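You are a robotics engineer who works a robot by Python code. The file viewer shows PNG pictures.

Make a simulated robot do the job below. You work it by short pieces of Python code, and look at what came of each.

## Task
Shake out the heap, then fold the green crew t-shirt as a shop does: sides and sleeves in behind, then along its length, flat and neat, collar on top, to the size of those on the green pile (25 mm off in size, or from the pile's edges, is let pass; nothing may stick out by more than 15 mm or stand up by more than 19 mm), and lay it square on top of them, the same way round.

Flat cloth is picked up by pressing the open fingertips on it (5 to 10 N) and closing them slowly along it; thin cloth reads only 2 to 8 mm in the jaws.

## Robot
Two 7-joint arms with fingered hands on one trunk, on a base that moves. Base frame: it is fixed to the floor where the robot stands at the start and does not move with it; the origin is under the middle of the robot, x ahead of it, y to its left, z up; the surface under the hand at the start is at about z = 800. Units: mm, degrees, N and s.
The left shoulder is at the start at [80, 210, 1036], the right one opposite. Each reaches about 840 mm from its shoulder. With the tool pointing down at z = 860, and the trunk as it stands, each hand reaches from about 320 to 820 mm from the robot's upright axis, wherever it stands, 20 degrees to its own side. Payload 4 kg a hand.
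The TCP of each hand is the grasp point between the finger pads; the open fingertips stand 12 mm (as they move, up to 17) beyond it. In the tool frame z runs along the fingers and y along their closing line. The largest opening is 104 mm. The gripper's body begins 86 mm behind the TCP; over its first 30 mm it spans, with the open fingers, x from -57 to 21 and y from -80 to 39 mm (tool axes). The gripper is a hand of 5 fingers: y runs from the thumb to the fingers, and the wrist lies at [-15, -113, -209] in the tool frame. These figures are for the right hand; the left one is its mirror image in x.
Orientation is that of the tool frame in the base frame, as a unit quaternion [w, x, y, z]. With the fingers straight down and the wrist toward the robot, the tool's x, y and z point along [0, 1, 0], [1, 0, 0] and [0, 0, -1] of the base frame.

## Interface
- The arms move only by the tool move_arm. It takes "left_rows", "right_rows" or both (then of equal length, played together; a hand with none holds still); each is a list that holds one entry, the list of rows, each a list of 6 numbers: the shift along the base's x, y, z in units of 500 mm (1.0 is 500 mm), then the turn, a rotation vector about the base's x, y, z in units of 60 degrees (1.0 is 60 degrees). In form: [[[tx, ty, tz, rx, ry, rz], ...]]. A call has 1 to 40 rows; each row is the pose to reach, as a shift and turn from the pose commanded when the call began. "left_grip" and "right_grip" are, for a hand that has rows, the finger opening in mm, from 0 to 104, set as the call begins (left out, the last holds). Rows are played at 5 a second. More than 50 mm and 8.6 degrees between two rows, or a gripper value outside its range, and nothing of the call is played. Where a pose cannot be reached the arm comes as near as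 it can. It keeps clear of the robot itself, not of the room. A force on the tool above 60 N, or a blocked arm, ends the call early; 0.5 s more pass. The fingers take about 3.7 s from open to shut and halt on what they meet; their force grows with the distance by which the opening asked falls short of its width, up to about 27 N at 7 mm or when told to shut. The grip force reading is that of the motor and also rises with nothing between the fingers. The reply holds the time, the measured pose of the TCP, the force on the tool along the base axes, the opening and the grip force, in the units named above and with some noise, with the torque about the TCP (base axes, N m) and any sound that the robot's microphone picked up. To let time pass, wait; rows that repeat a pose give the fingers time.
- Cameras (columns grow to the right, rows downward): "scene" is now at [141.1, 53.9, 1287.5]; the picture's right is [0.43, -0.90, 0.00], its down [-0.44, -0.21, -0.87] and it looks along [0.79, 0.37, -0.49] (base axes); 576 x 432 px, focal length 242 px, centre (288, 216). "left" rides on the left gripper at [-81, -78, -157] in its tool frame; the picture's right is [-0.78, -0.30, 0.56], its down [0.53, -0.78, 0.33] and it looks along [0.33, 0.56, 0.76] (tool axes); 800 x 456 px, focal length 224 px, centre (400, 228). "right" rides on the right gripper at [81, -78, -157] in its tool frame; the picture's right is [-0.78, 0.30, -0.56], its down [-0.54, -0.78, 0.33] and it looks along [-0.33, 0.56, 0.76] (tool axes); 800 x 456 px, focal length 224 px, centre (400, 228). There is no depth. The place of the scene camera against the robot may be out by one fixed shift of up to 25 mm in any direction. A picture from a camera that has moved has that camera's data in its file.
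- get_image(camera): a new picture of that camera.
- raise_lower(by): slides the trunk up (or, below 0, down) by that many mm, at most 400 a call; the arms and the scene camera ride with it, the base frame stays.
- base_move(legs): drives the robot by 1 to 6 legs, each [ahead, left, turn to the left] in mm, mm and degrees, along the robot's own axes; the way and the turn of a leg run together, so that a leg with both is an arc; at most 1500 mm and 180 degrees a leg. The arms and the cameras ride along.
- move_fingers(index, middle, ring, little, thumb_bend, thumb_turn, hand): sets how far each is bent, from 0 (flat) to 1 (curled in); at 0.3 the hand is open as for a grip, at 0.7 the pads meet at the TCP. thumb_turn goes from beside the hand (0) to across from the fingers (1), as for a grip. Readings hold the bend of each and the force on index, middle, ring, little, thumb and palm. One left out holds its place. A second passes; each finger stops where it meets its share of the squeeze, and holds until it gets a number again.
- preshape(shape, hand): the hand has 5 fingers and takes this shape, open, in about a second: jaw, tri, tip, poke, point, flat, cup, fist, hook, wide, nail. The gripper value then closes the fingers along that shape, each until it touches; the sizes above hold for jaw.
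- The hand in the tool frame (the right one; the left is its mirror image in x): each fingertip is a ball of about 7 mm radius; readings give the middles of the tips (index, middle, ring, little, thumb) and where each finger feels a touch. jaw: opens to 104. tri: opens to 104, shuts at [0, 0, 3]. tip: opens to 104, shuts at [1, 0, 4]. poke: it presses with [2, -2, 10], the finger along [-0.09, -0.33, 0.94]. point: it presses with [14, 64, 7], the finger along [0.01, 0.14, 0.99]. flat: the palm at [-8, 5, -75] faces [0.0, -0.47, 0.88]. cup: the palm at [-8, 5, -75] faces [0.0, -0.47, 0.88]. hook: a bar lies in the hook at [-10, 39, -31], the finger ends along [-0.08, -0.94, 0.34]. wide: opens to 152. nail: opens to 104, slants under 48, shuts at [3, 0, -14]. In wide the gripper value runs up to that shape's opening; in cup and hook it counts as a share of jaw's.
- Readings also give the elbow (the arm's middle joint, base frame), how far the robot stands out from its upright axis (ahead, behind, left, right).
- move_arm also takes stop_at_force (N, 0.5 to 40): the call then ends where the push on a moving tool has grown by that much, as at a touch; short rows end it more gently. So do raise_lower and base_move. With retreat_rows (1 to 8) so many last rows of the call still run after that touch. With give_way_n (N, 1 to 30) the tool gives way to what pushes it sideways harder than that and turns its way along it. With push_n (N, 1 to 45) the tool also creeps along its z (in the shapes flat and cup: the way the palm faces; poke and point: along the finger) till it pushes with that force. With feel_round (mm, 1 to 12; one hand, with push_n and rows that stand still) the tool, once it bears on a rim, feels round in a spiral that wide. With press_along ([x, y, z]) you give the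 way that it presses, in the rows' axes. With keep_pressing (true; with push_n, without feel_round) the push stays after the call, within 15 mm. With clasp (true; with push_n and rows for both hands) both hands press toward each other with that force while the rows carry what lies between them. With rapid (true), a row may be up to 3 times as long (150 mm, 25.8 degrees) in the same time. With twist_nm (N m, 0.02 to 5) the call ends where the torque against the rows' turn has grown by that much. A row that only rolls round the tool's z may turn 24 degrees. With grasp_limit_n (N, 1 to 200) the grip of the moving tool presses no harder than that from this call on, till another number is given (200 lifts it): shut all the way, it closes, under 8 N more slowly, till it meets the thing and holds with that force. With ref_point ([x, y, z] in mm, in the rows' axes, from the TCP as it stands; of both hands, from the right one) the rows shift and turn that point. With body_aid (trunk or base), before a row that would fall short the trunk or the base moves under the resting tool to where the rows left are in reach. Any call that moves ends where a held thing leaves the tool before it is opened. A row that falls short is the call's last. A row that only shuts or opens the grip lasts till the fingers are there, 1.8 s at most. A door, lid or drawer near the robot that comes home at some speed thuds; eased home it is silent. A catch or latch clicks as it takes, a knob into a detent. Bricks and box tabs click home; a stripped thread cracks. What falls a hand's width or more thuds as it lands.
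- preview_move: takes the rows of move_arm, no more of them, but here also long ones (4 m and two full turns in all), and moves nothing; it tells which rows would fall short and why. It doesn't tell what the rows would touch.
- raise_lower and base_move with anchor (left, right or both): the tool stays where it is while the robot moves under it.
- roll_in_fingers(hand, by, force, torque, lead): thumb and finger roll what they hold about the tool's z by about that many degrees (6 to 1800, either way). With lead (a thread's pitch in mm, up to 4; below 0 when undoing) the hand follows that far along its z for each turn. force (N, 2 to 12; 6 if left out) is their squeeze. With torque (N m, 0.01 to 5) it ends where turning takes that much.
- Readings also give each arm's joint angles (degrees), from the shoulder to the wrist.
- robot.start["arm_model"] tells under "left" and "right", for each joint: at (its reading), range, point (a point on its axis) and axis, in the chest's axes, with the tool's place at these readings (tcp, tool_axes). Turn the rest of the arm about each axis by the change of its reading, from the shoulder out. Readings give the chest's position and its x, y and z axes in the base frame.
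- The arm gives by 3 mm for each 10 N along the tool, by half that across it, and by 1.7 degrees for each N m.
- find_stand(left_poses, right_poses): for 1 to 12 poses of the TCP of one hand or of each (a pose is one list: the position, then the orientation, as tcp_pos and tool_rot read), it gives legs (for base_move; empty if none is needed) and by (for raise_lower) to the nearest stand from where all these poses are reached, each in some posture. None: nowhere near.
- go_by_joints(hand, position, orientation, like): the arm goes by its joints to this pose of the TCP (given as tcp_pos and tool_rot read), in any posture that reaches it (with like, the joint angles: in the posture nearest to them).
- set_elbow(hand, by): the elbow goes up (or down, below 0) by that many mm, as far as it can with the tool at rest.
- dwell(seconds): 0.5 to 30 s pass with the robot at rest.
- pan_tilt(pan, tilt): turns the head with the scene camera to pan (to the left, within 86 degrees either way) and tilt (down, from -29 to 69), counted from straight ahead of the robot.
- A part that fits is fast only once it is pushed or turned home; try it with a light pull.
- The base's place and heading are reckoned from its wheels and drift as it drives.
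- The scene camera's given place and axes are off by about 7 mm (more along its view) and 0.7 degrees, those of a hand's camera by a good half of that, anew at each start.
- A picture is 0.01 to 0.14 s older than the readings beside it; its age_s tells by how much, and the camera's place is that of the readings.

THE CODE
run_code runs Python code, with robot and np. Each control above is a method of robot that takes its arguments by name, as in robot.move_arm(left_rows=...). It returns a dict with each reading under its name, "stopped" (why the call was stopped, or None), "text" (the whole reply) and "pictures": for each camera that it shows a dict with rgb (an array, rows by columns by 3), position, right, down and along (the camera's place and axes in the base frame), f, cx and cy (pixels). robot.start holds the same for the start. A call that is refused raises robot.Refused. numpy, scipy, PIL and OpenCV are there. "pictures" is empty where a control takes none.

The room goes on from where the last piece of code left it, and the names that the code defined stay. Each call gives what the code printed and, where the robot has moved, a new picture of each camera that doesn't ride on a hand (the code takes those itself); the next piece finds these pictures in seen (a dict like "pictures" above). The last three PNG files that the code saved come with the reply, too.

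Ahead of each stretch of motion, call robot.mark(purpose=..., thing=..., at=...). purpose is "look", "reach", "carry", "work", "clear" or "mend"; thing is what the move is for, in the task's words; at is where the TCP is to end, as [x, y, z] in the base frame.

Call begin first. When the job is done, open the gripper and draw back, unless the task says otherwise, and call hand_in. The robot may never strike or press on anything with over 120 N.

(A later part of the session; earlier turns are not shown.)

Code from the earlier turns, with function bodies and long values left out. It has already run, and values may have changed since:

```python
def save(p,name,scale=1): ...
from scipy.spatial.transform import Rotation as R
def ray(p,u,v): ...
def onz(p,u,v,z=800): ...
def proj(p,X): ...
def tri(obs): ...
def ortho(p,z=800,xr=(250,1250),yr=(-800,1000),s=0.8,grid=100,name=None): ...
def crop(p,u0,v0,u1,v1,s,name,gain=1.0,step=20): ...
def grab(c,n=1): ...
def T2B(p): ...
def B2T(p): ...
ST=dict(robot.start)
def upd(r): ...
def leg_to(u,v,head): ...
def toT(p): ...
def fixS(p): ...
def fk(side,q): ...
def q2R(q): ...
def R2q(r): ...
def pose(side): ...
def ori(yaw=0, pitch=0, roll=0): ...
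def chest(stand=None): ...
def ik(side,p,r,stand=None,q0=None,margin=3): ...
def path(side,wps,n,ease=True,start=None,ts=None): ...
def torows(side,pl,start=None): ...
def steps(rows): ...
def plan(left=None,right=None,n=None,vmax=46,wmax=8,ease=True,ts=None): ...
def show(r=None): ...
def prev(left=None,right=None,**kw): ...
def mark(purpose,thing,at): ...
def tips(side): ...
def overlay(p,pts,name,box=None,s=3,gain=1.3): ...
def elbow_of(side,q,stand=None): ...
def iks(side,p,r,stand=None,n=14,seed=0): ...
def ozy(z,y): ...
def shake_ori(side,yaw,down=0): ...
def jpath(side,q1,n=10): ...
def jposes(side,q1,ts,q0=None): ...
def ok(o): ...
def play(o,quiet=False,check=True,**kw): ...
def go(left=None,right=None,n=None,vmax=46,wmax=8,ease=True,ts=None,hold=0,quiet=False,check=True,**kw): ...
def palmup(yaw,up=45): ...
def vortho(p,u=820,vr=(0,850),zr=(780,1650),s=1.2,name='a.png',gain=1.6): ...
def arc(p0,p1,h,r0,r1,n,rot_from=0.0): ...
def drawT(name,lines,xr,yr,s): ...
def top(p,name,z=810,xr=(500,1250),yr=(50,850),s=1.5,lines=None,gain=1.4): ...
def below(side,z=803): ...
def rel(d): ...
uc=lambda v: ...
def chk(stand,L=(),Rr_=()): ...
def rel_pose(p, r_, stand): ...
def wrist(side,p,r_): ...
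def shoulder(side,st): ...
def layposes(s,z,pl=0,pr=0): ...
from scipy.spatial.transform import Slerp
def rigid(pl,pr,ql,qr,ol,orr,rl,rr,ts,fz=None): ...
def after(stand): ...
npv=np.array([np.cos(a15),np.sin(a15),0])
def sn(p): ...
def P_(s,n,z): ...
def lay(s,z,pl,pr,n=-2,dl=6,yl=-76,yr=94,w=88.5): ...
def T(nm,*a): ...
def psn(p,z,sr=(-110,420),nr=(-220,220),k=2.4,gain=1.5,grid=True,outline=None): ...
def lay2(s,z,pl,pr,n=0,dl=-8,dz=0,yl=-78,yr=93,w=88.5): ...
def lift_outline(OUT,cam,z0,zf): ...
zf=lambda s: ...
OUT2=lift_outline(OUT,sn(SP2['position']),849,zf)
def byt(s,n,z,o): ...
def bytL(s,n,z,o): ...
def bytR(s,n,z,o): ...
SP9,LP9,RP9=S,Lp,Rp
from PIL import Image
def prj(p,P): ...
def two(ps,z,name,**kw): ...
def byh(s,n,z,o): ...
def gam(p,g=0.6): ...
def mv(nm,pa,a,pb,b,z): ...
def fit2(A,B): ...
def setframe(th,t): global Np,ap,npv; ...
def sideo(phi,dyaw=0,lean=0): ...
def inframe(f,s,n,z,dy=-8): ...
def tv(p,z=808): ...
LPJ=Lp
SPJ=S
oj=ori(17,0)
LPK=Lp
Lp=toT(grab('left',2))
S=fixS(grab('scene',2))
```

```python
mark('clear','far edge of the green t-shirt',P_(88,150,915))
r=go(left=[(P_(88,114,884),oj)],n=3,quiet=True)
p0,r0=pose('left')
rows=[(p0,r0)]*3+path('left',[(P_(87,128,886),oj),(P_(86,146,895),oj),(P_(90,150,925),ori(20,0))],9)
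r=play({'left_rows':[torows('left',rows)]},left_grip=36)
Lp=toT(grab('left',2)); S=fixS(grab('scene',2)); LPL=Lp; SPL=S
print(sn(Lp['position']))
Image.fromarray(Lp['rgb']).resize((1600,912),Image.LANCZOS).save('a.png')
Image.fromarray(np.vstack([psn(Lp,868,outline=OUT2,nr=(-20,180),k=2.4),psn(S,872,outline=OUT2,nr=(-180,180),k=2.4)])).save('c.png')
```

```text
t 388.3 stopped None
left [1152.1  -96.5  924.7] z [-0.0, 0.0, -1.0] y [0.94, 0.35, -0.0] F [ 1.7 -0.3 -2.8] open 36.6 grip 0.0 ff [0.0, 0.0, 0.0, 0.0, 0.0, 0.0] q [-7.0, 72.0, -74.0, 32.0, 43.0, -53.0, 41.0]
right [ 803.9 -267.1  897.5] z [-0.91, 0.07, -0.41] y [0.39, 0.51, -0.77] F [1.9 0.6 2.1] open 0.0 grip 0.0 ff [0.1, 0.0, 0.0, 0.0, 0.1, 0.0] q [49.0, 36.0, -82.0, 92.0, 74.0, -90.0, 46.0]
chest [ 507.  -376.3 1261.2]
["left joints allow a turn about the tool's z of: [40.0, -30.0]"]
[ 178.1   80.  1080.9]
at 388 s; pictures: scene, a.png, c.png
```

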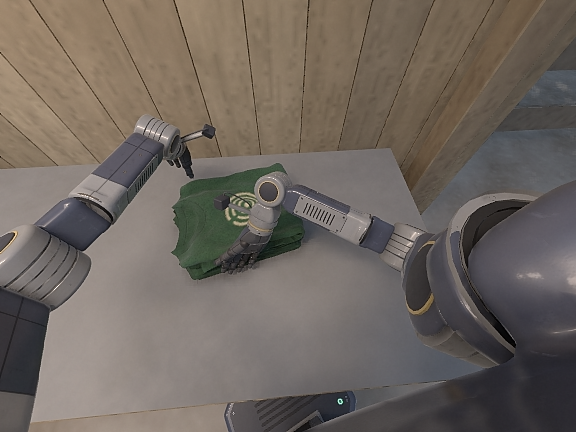

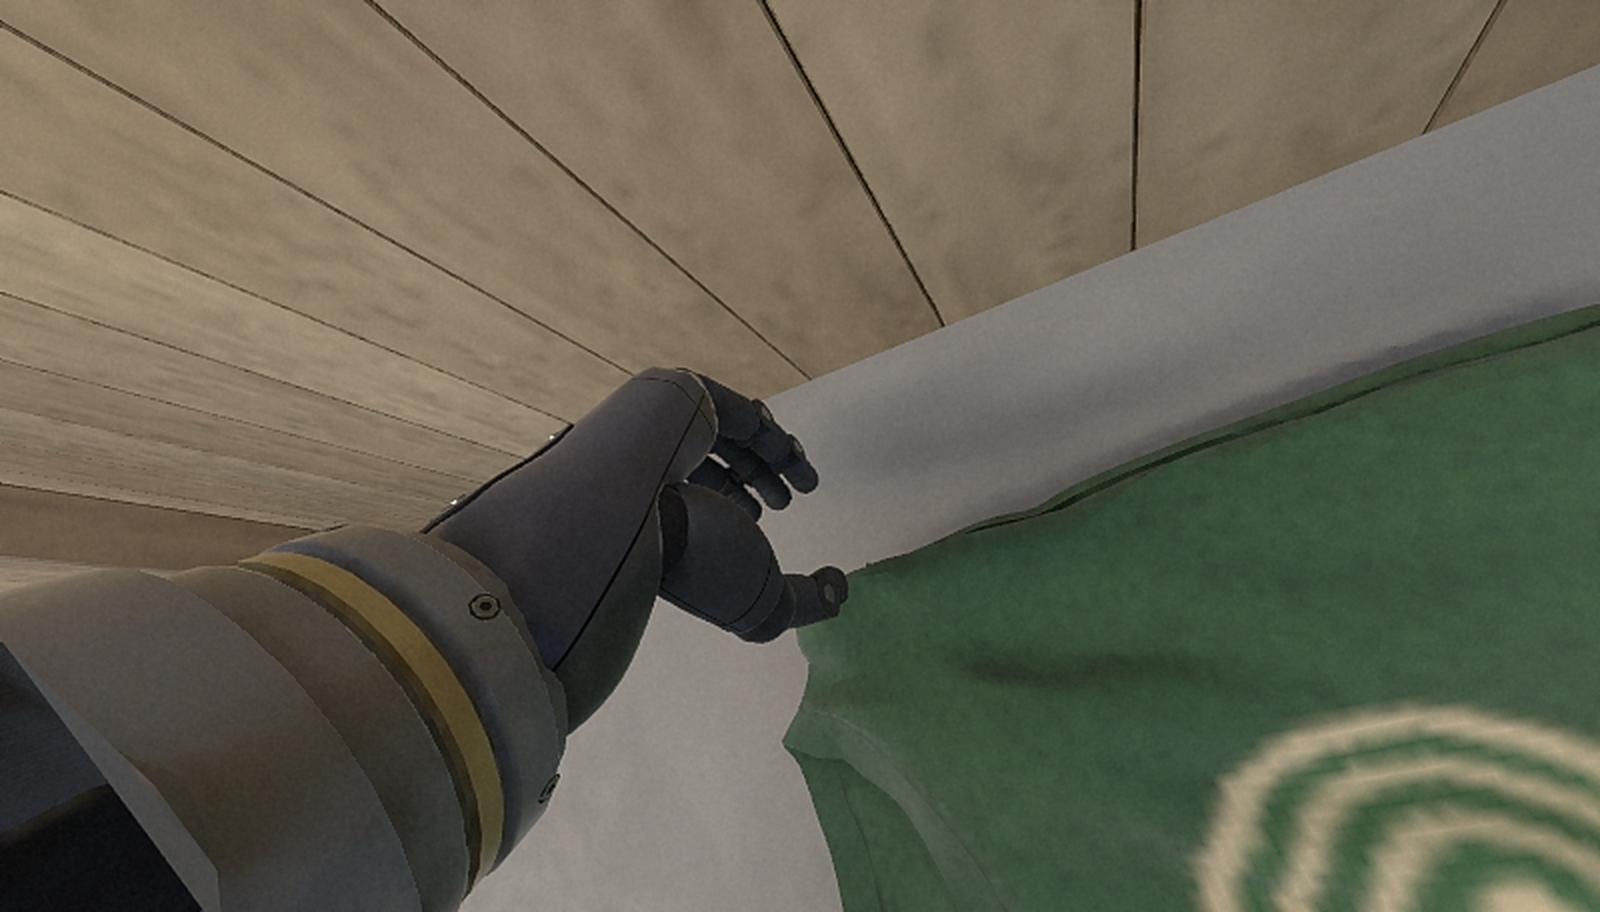

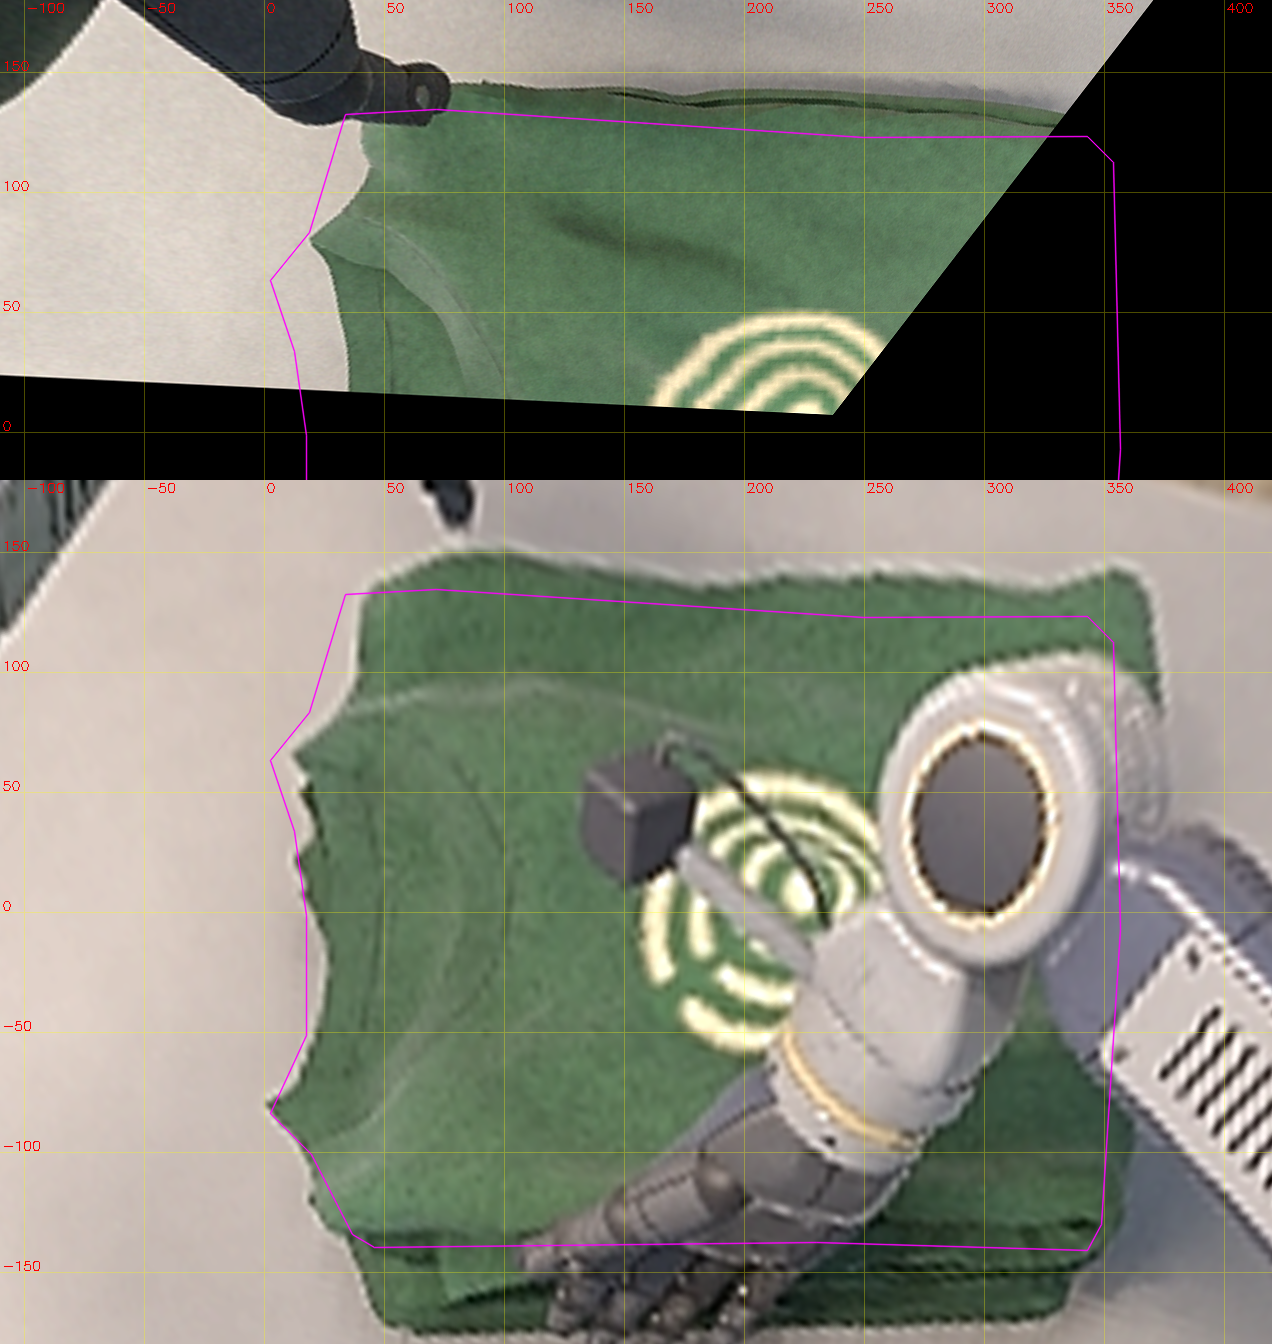

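```python
print(np.array([sn(t) for t in tips('right')]))
for ln in (20,-20):
    o=sideo(60,-6,ln); p=bytR(100,-175,823,o)
    print(ln,[sn(p[0]+o.apply(t)).tolist() for t in ST['right_fingertips']],'wrist',sn(p[0]+o.apply([-15,-113,-209])))
    print(ok(plan(right=[bytR(130,-178,822,sideo(60,-6,ln*0.5)),p,bytR(100,-150,823,o)])))
print(ok(plan(left=[byh(110,165,890,ori(16,0)),byh(110,160,850,ori(16,0)),byh(110,140,849,ori(16,0))])))
a=crop(gam(SP9),160,225,325,295,9,None,1.3,step=10); b=crop(gam(SPL),160,225,325,295,9,None,1.3,step=10)
Image.fromarray(np.vstack([a,b])).save('c.png')
```

```text
[[ 123.7 -160.6  840.2]
 [ 138.8 -161.9  818.5]
 [ 161.8 -163.9  816.6]
 [ 193.1 -165.8  826.1]
 [ 121.4 -159.1  893.3]]
20 [[84.5, -181.7, 843.0], [100.2, -176.0, 822.6], [123.3, -177.7, 820.8], [154.2, -183.4, 829.8], [80.5, -198.2, 893.4]] wrist [ 241.2 -212.7 1073. ]
(True, 'every row is in reach')
-20 [[86.0, -167.0, 843.7], [100.2, -176.0, 823.3], [123.1, -179.1, 821.5], [154.7, -178.5, 830.0], [85.8, -147.4, 893.1]] wrist [ 258.6  -47.6 1029.1]
(True, 'every row is in reach')
(True, 'every row is in reach')
at 388 s; pictures: scene, c.png
```

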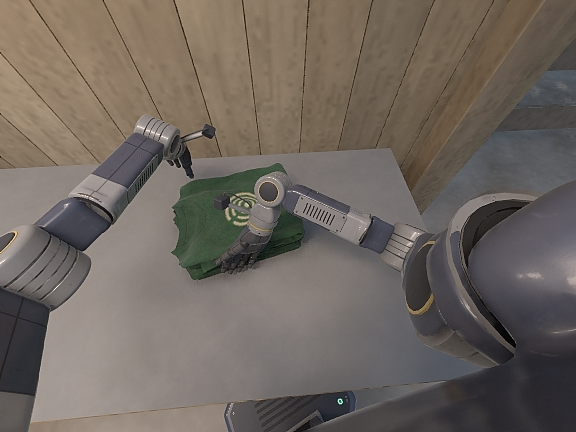

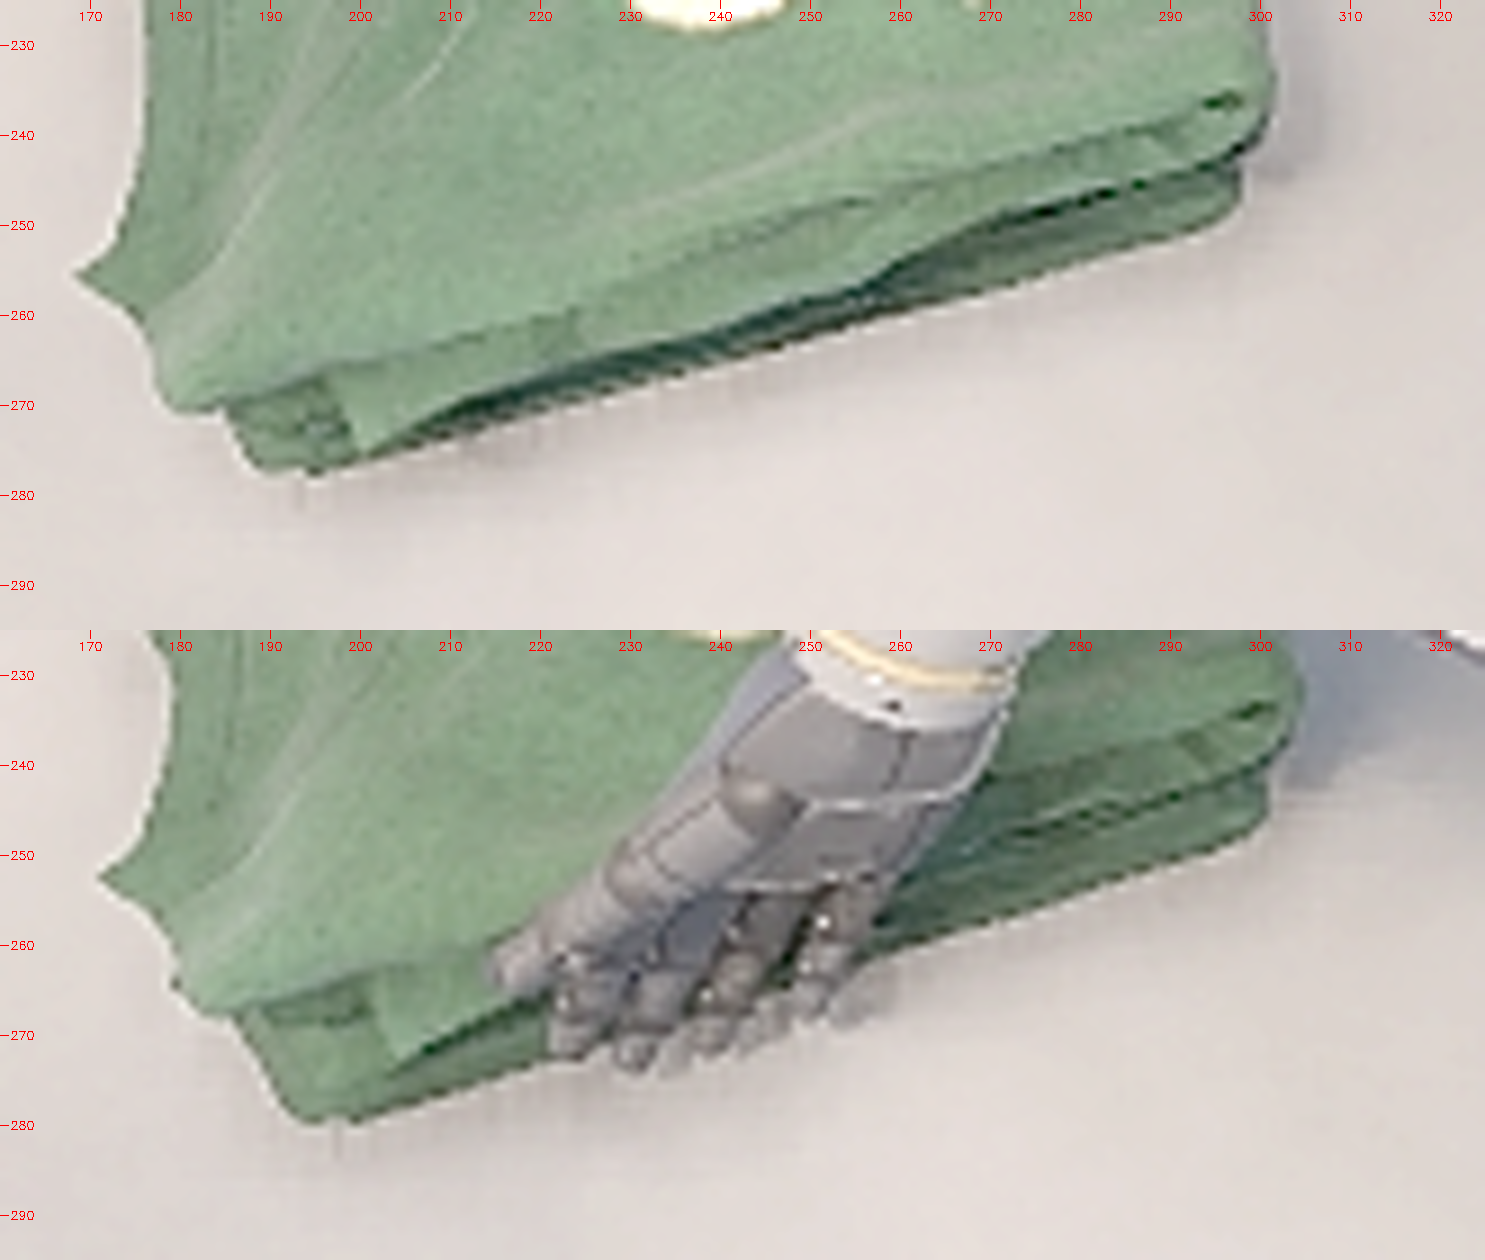

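```python
HK=np.array([[-8,33.4,-15.6],[9.7,37.2,-11],[27.8,30.4,-15.4],[47.6,21.2,-29.7],[-49.7,49.6,-41.8]])
for yw,pt in ((0,2),(-6,2),(-6,8)):
    o=ori(yw,pt); p=P_(108,140.5,849)-o.apply(HK[0])
    print(yw,pt,[sn(p+o.apply(t)).tolist() for t in HK], ok(plan(left=[(p+npv*22+[0,0,40],o),(p+npv*18,o),(p,o)]))[1][:150])
```

```text
0 2 [[108.0, 140.5, 849.0], [91.9, 148.9, 844.5], [72.6, 146.8, 848.7], [51.0, 142.6, 862.7], [152.2, 144.5, 875.7]] every row is in reach
-6 2 [[108.0, 140.5, 849.0], [92.9, 150.5, 844.5], [73.5, 150.5, 848.7], [51.5, 148.5, 862.7], [152.4, 139.9, 875.7]] every row is in reach
-6 8 [[108.0, 140.5, 849.0], [93.0, 150.9, 845.0], [73.5, 150.5, 848.4], [51.1, 147.3, 861.3], [151.4, 137.2, 877.2]] every row is in reach
at 388 s; pictures: scene
```

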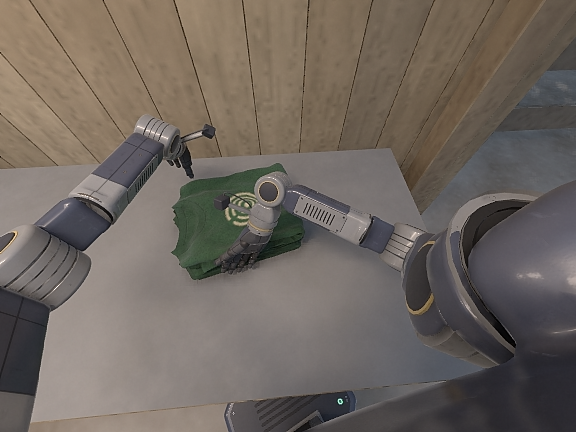

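```python
o=ori(2,2); pL=P_(108,141,848.5)-o.apply(HK[0])
mark('mend','green pile, its lower shirts squared',pL)
r=upd(robot.preshape(shape='hook',hand='left'))
oR=sideo(60,-6,20)
wl=[(pL+npv*24+[0,0,35],o),(pL+npv*20+[0,0,2],o),(pL,o)]
wr=[bytR(132,-176,821,sideo(60,-6,8)),bytR(106,-176,822,oR),bytR(102,-164,822,oR)]
r=go(left=wl,right=wr,n=12,quiet=True)
print(np.array([sn(t) for t in tips('left')]),ST['left_wrist_force'],ST['left_finger forces'])
r=go(right=[bytR(98,-149.5,822,oR)],n=6,hold=1)
print(np.array([sn(t) for t in tips('right')]))
S=fixS(grab('scene',2)); Rp=toT(grab('right',1))
a=crop(gam(SP9),160,225,325,295,9,None,1.3,step=10); b=crop(gam(S),160,225,325,295,9,None,1.3,step=10)
Image.fromarray(np.vstack([a,b])).save('c.png')
Image.fromarray(Rp['rgb']).resize((1600,912),Image.LANCZOS).save('a.png')
```

```text
[[107.7 140.6 849.5]
 [ 89.  148.5 843. ]
 [ 71.9 146.3 847.4]
 [ 51.3 139.5 862. ]
 [151.  145.7 874.9]] [2.9, 2.3, -0.7] [2.0, 0.0, 0.0, 0.0, 0.0, 0.1]
t 395.0 stopped None
left [1114.8 -110.   831.9] z [0.03, 0.0, -1.0] y [1.0, 0.03, 0.03] F [ 2.8  0.7 -0.8] open 40.0 grip 0.0 ff [1.5, 0.0, 0.2, 0.1, 0.1, 0.0] q [0.0, 60.0, -76.0, 38.0, 46.0, -37.0, 22.0]
right [ 779.5 -227.6  873.2] z [-0.72, 0.12, -0.68] y [0.62, 0.55, -0.56] F [-3.4  1.2  0.5] open 0.0 grip 0.0 ff [0.0, 2.8, 0.5, 0.0, 0.0, 0.0] q [50.0, 30.0, -92.0, 104.0, 48.0, -79.0, 54.0]
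chest [ 506.2 -376.3 1261.5]
["right joints allow a turn about the tool's z of: [100.0, -190.0]"]
[[  81.8 -157.8  842.1]
 [  96.5 -154.   821.9]
 [ 119.7 -154.8  820. ]
 [ 151.6 -159.4  828.9]
 [  77.9 -174.3  892.5]]
at 396 s; pictures: scene, c.png, a.png
```

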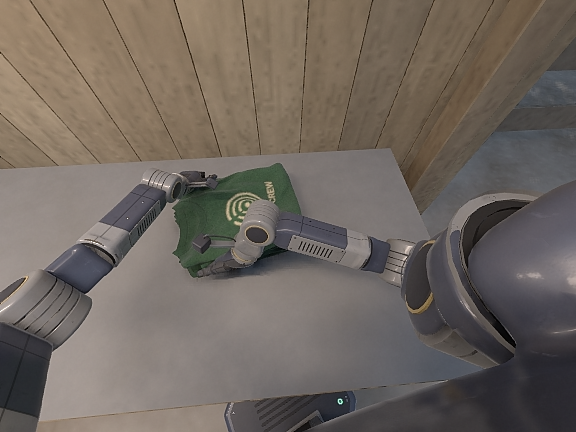

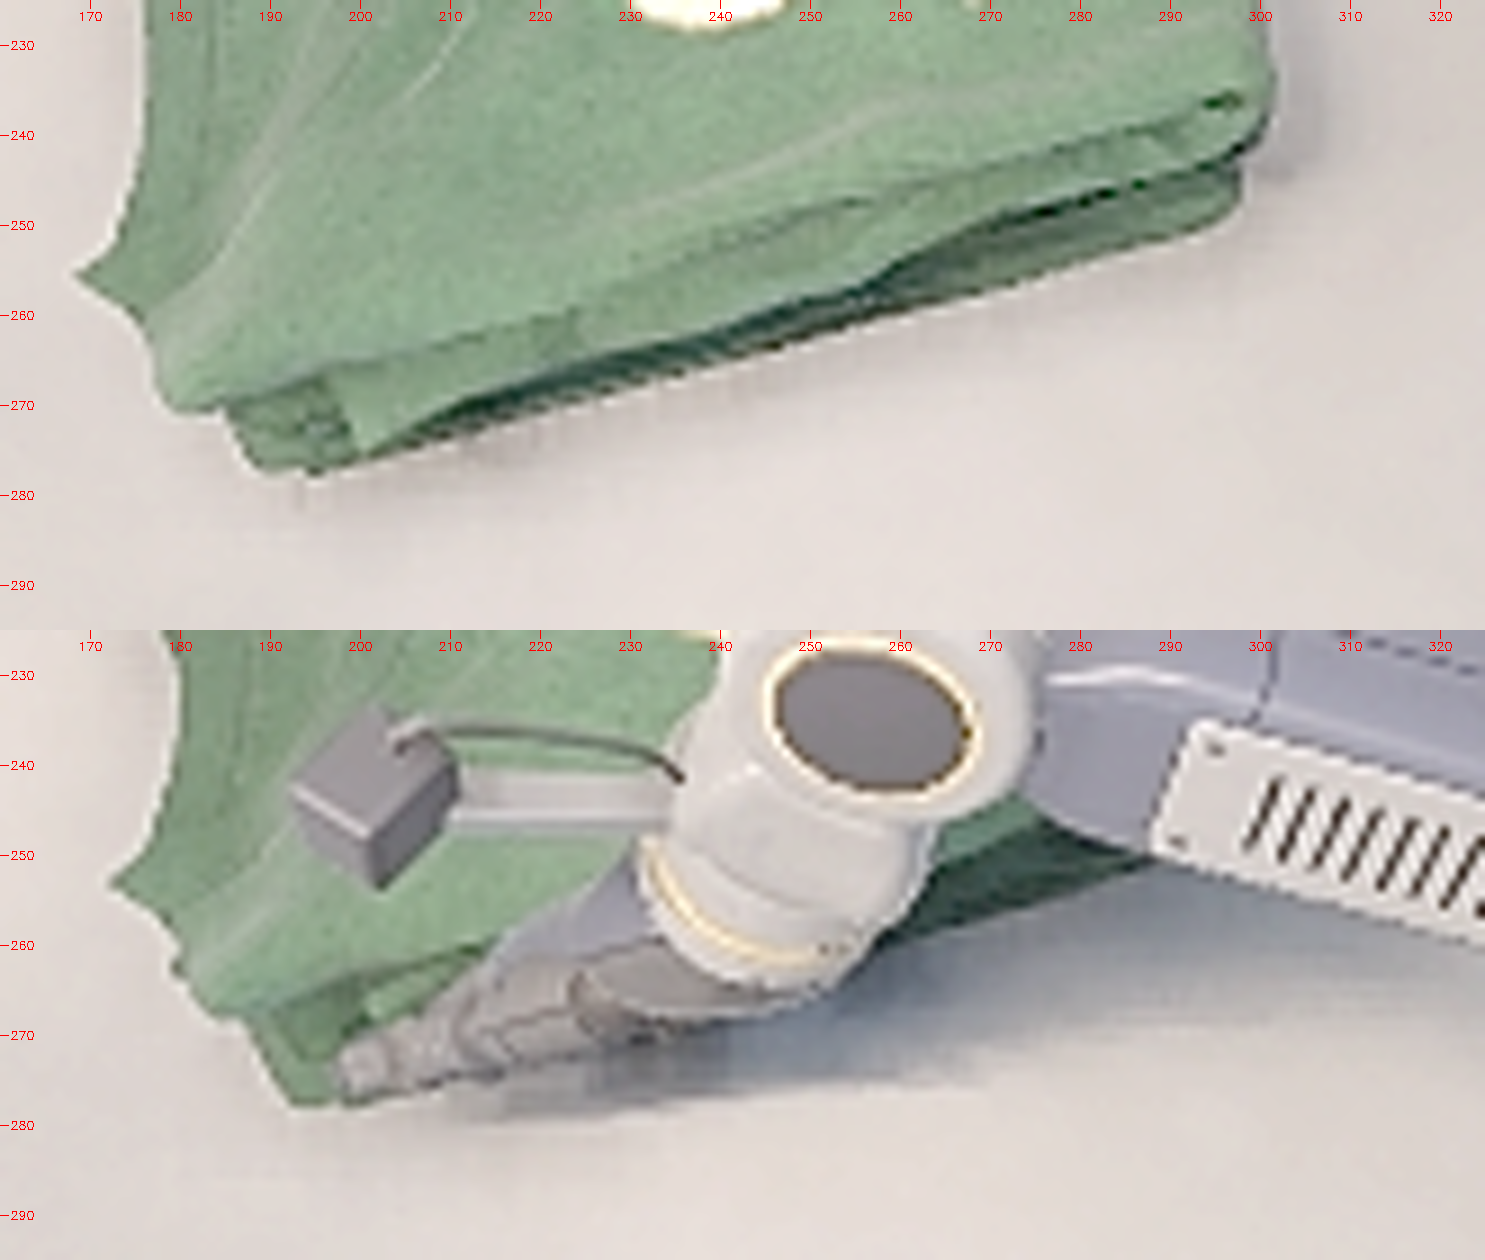

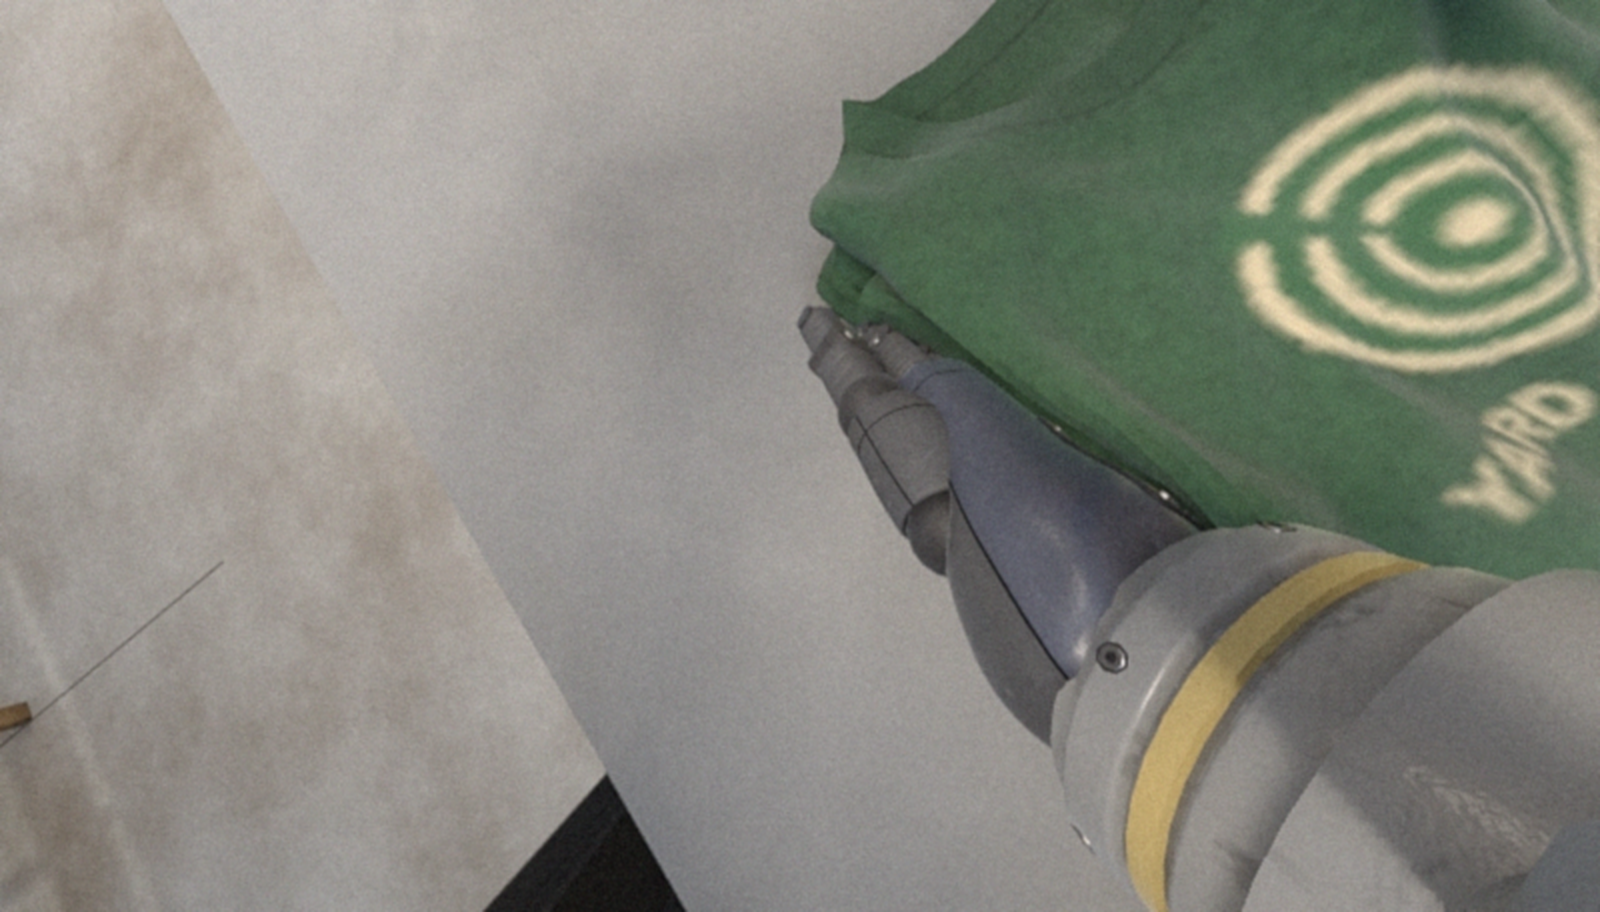

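```python
for yw,pt in ((50,-2),(60,-2),(70,-2),(60,6)):
    o=ori(yw,pt); p=bytR(102,-182,885,o)
    print(yw,pt,[sn(p[0]+o.apply(t)).tolist() for t in ST['right_fingertips']],'wrist',sn(p[0]+o.apply([-15,-113,-209])))
    print(ok(plan(right=[bytR(100,-178,830,oR),bytR(102,-188,860,Slerp([0,1],R.concatenate([oR,o]))(0.4)),p,bytR(102,-130,872,o),bytR(102,-95,869,o)]))[1][:200])
```

```text
50 -2 [[88.6, -204.0, 889.9], [102.3, -184.1, 882.8], [124.2, -178.3, 888.2], [154.7, -180.9, 901.6], [87.2, -251.7, 913.5]] wrist [ 227.1 -353.9 1081.6]
every row is in reach
60 -2 [[92.6, -206.0, 889.9], [102.7, -184.0, 882.8], [123.2, -174.5, 888.2], [153.7, -171.7, 901.6], [99.5, -253.2, 913.5]] wrist [ 255.1 -329.5 1081.6]
every row is in reach
70 -2 [[97.0, -207.3, 889.9], [103.0, -183.8, 882.8], [121.6, -170.9, 888.2], [151.1, -162.9, 901.6], [111.9, -252.5, 913.5]] wrist [ 278.4 -300.7 1081.6]
every row is in reach
60 6 [[93.1, -206.4, 888.4], [102.5, -183.7, 882.5], [123.5, -174.7, 886.9], [155.1, -173.2, 897.4], [102.0, -255.6, 906.5]] wrist [ 273.  -347.4 1050.1]
every row is in reach
at 397 s; pictures: scene
```

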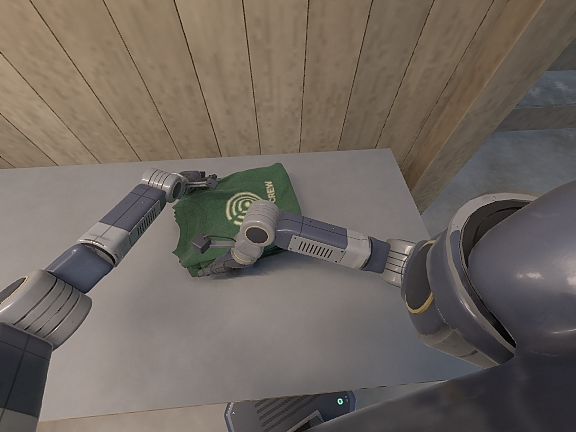

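```python
TR=np.array([-9.5,106,-18.8])
def byr(s,n,z,o): return (P_(s,n,z)-o.apply(TR),o)
for rl_ in (10,-10):
    o=ori(44,4,rl_); p=byr(98,-182,885,o)
    print(rl_,[sn(p[0]+o.apply(t)).tolist() for t in ST['right_fingertips']],'wrist',sn(p[0]+o.apply([-15,-113,-209])))
    print(ok(plan(right=[byr(100,-178,830,oR),byr(100,-188,860,Slerp([0,1],R.concatenate([oR,o]))(0.4)),p,byr(98,-130,872,o),byr(98,-95,869,o)]))[1][:200])
```

```text
10 [[85.1, -201.3, 893.6], [99.3, -182.9, 883.6], [122.3, -179.7, 884.4], [154.4, -185.8, 891.5], [83.2, -248.6, 917.8]] wrist [ 241.8 -367.2 1055.9]
every row is in reach
-10 [[83.6, -202.1, 886.0], [99.7, -182.7, 883.9], [121.3, -180.2, 892.1], [149.9, -188.3, 907.3], [75.8, -252.7, 900.3]] wrist [ 188.8 -396.7 1057.8]
every row is in reach
at 397 s; pictures: scene
```

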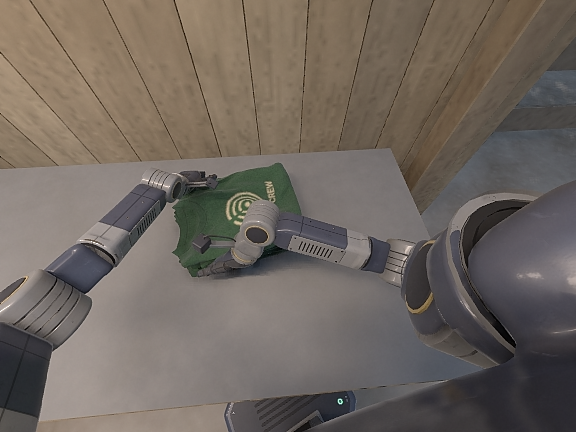

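```python
oN=ori(44,4,10)
wr=[byr(98,-176,828,oR),byr(98,-188,856,Slerp([0,1],R.concatenate([oR,oN]))(0.45)),byr(96,-184,878,oN)]
mark('mend','near flap of the hem half of the green t-shirt',wr[-1][0])
r=go(right=wr)
print(np.array([sn(t) for t in tips('right')]))
S=fixS(grab('scene',2)); Rp=toT(grab('right',2)); SPM=S; RPM=Rp
print(sn(Rp['position']))
a=crop(gam(SP9),160,225,325,295,9,None,1.3,step=10); b=crop(gam(S),160,225,325,295,9,None,1.3,step=10)
Image.fromarray(np.vstack([a,b])).save('c.png')
Image.fromarray(Rp['rgb']).resize((1600,912),Image.LANCZOS).save('a.png')
Image.fromarray(psn(Rp,866,outline=OUT2)).save('b.png')
```

```text
t 399.5 stopped None
left [1114.6 -109.5  831.5] z [0.03, 0.0, -1.0] y [1.0, 0.03, 0.03] F [ 0.9  1.6 -0.7] open 40.0 grip 0.0 ff [0.3, 0.1, 0.0, 0.0, 0.0, 0.2] q [1.0, 60.0, -76.0, 38.0, 46.0, -38.0, 22.0]
right [ 748.4 -251.5  853.4] z [-0.07, 0.18, -0.98] y [0.73, 0.68, 0.08] F [0.1 0.7 0.7] open 0.0 grip 0.1 ff [0.1, 0.0, 0.1, 0.0, 0.0, 0.0] q [61.0, 36.0, -143.0, 120.0, -17.0, -69.0, 80.0]
chest [ 506.3 -376.4 1260.5]
["right joints allow a turn about the tool's z of: [210.0, -350.0]"]
[[  84.5 -201.6  886.8]
 [  99.3 -181.2  879.5]
 [ 122.1 -179.7  878.5]
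 [ 153.8 -186.4  884.2]
 [  82.6 -249.1  910.8]]
[ 132.1 -384.9 1017.1]
at 400 s; pictures: scene, c.png, a.png, b.png
```

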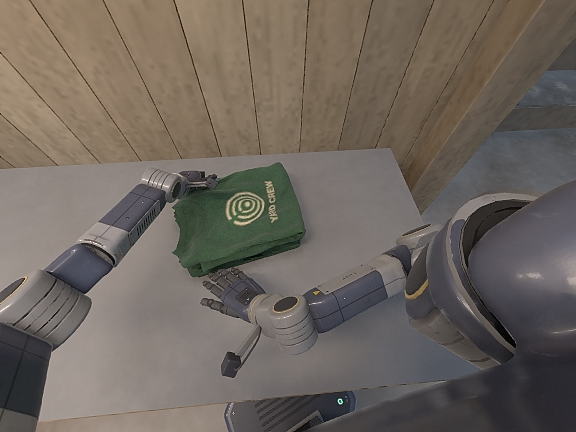

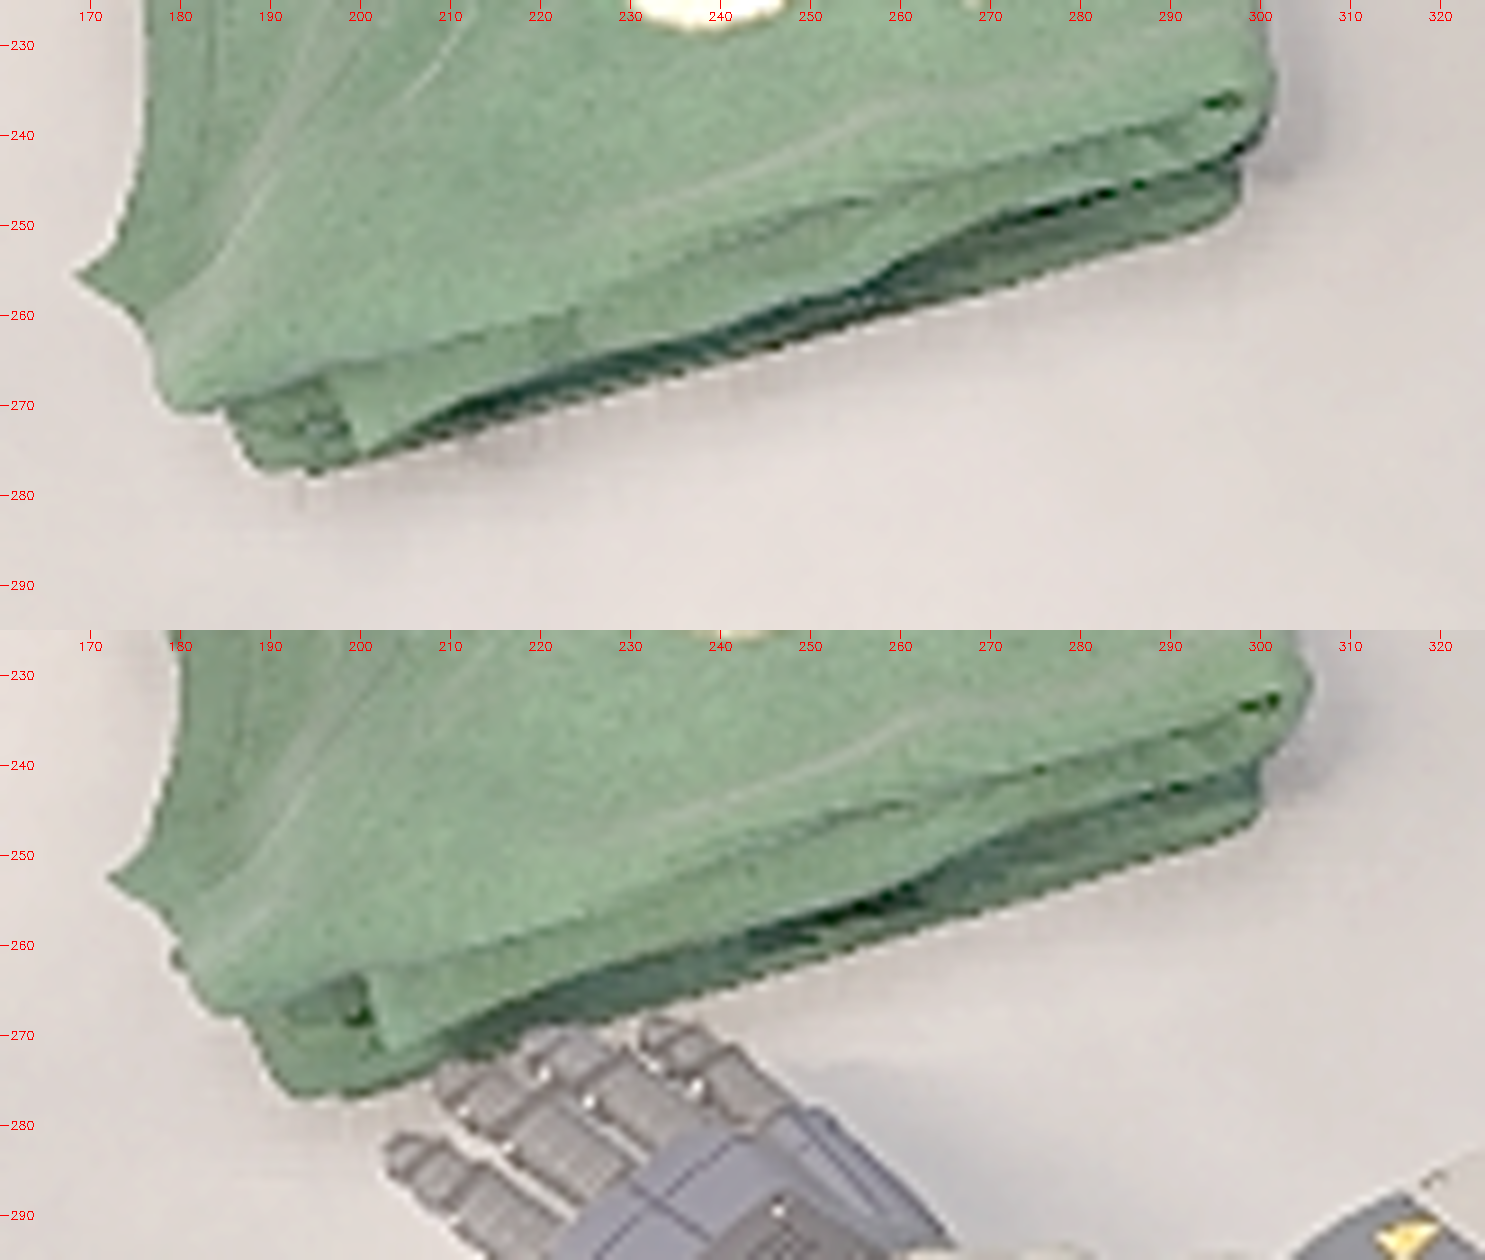

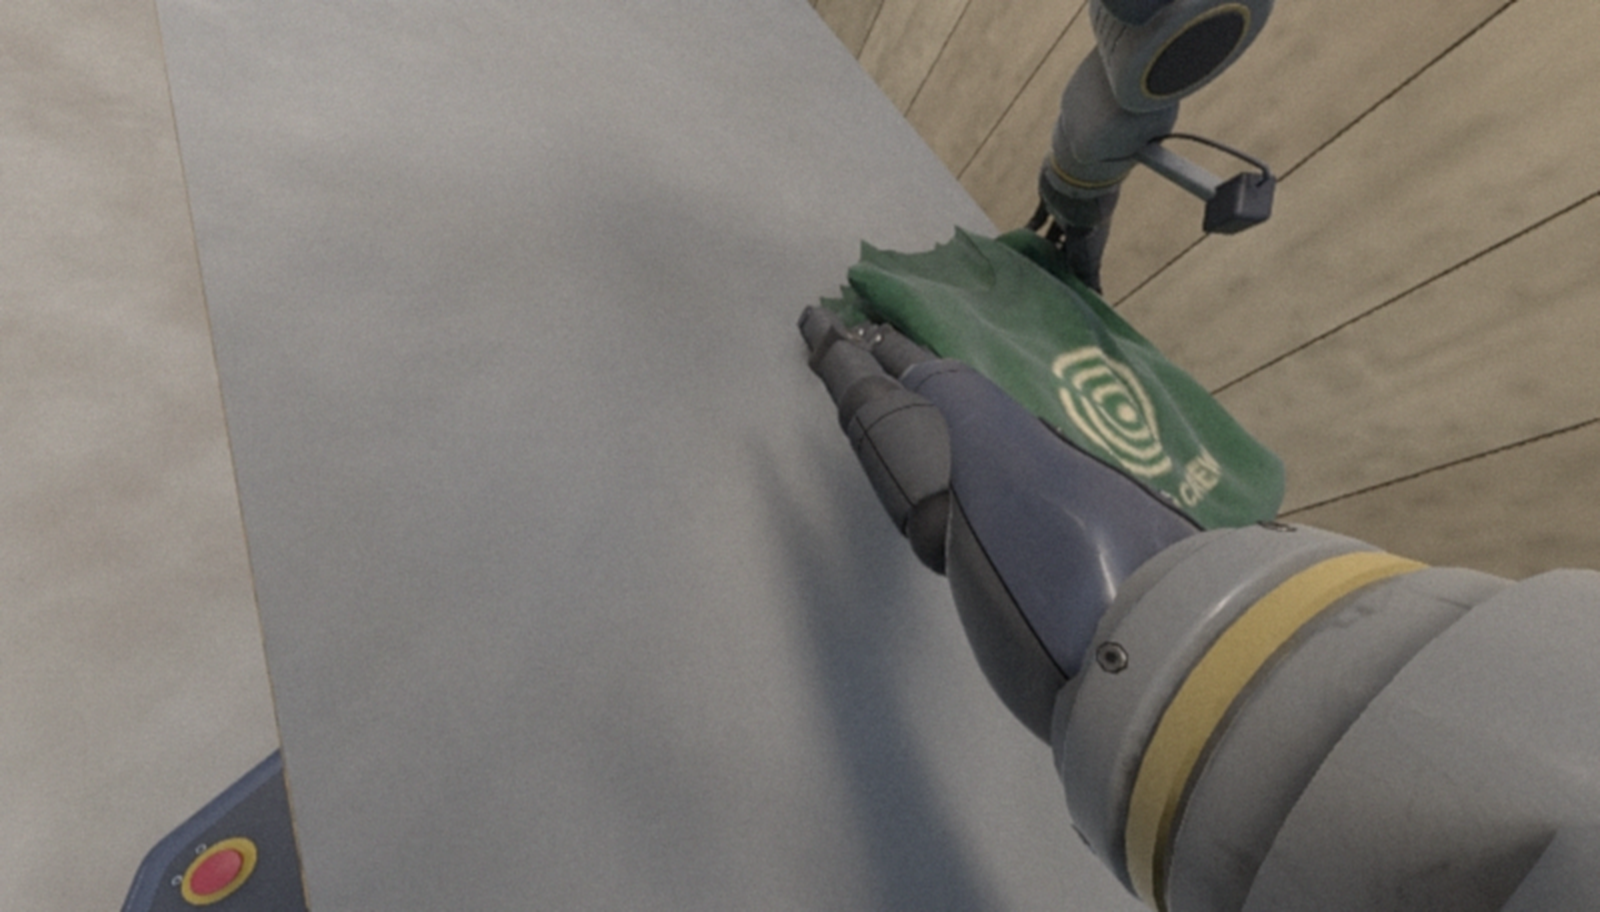

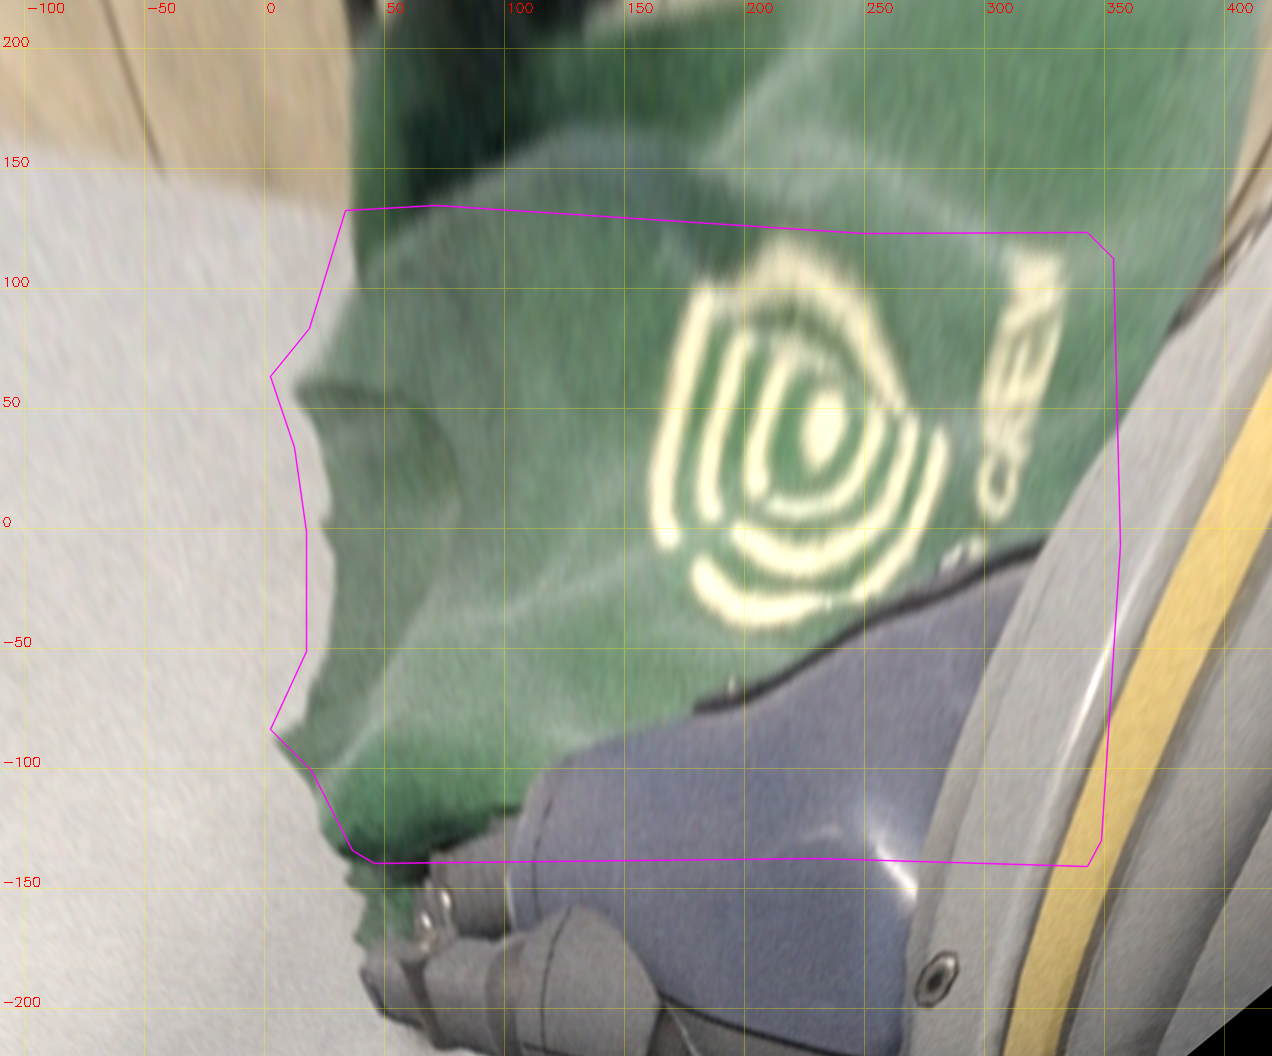

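```python
TR=np.array(ST['right_fingertips'][1])
wr=[byr(99,-168,870,oN),byr(99,-153,870,oN),byr(99,-144,872.5,oN),byr(99,-130,872.5,oN)]
mark('mend','near flap of the hem half of the green t-shirt, drawn in',byr(99,-98,869,oN)[0])
r=go(right=wr,n=9,quiet=True)
print(np.array([sn(t) for t in tips('right')]),ST['right_wrist_force'],ST['right_finger forces'])
S=fixS(grab('scene',2)); Rp=toT(grab('right',1))
crop(gam(S),160,205,325,295,9,'c.png',1.3,step=10)
crop(gam(Rp,0.8),380,90,660,300,4.5,'a.png',1.4)
```

```text
[[  84.3 -150.1  880.2]
 [  98.1 -130.9  873.1]
 [ 120.5 -126.4  872.2]
 [ 153.6 -134.8  878. ]
 [  82.3 -197.5  904.4]] [-1.0, 1.0, 1.6] [0.0, 0.0, 0.0, 0.0, 0.0, 0.1]
at 402 s; pictures: scene, c.png, a.png
```

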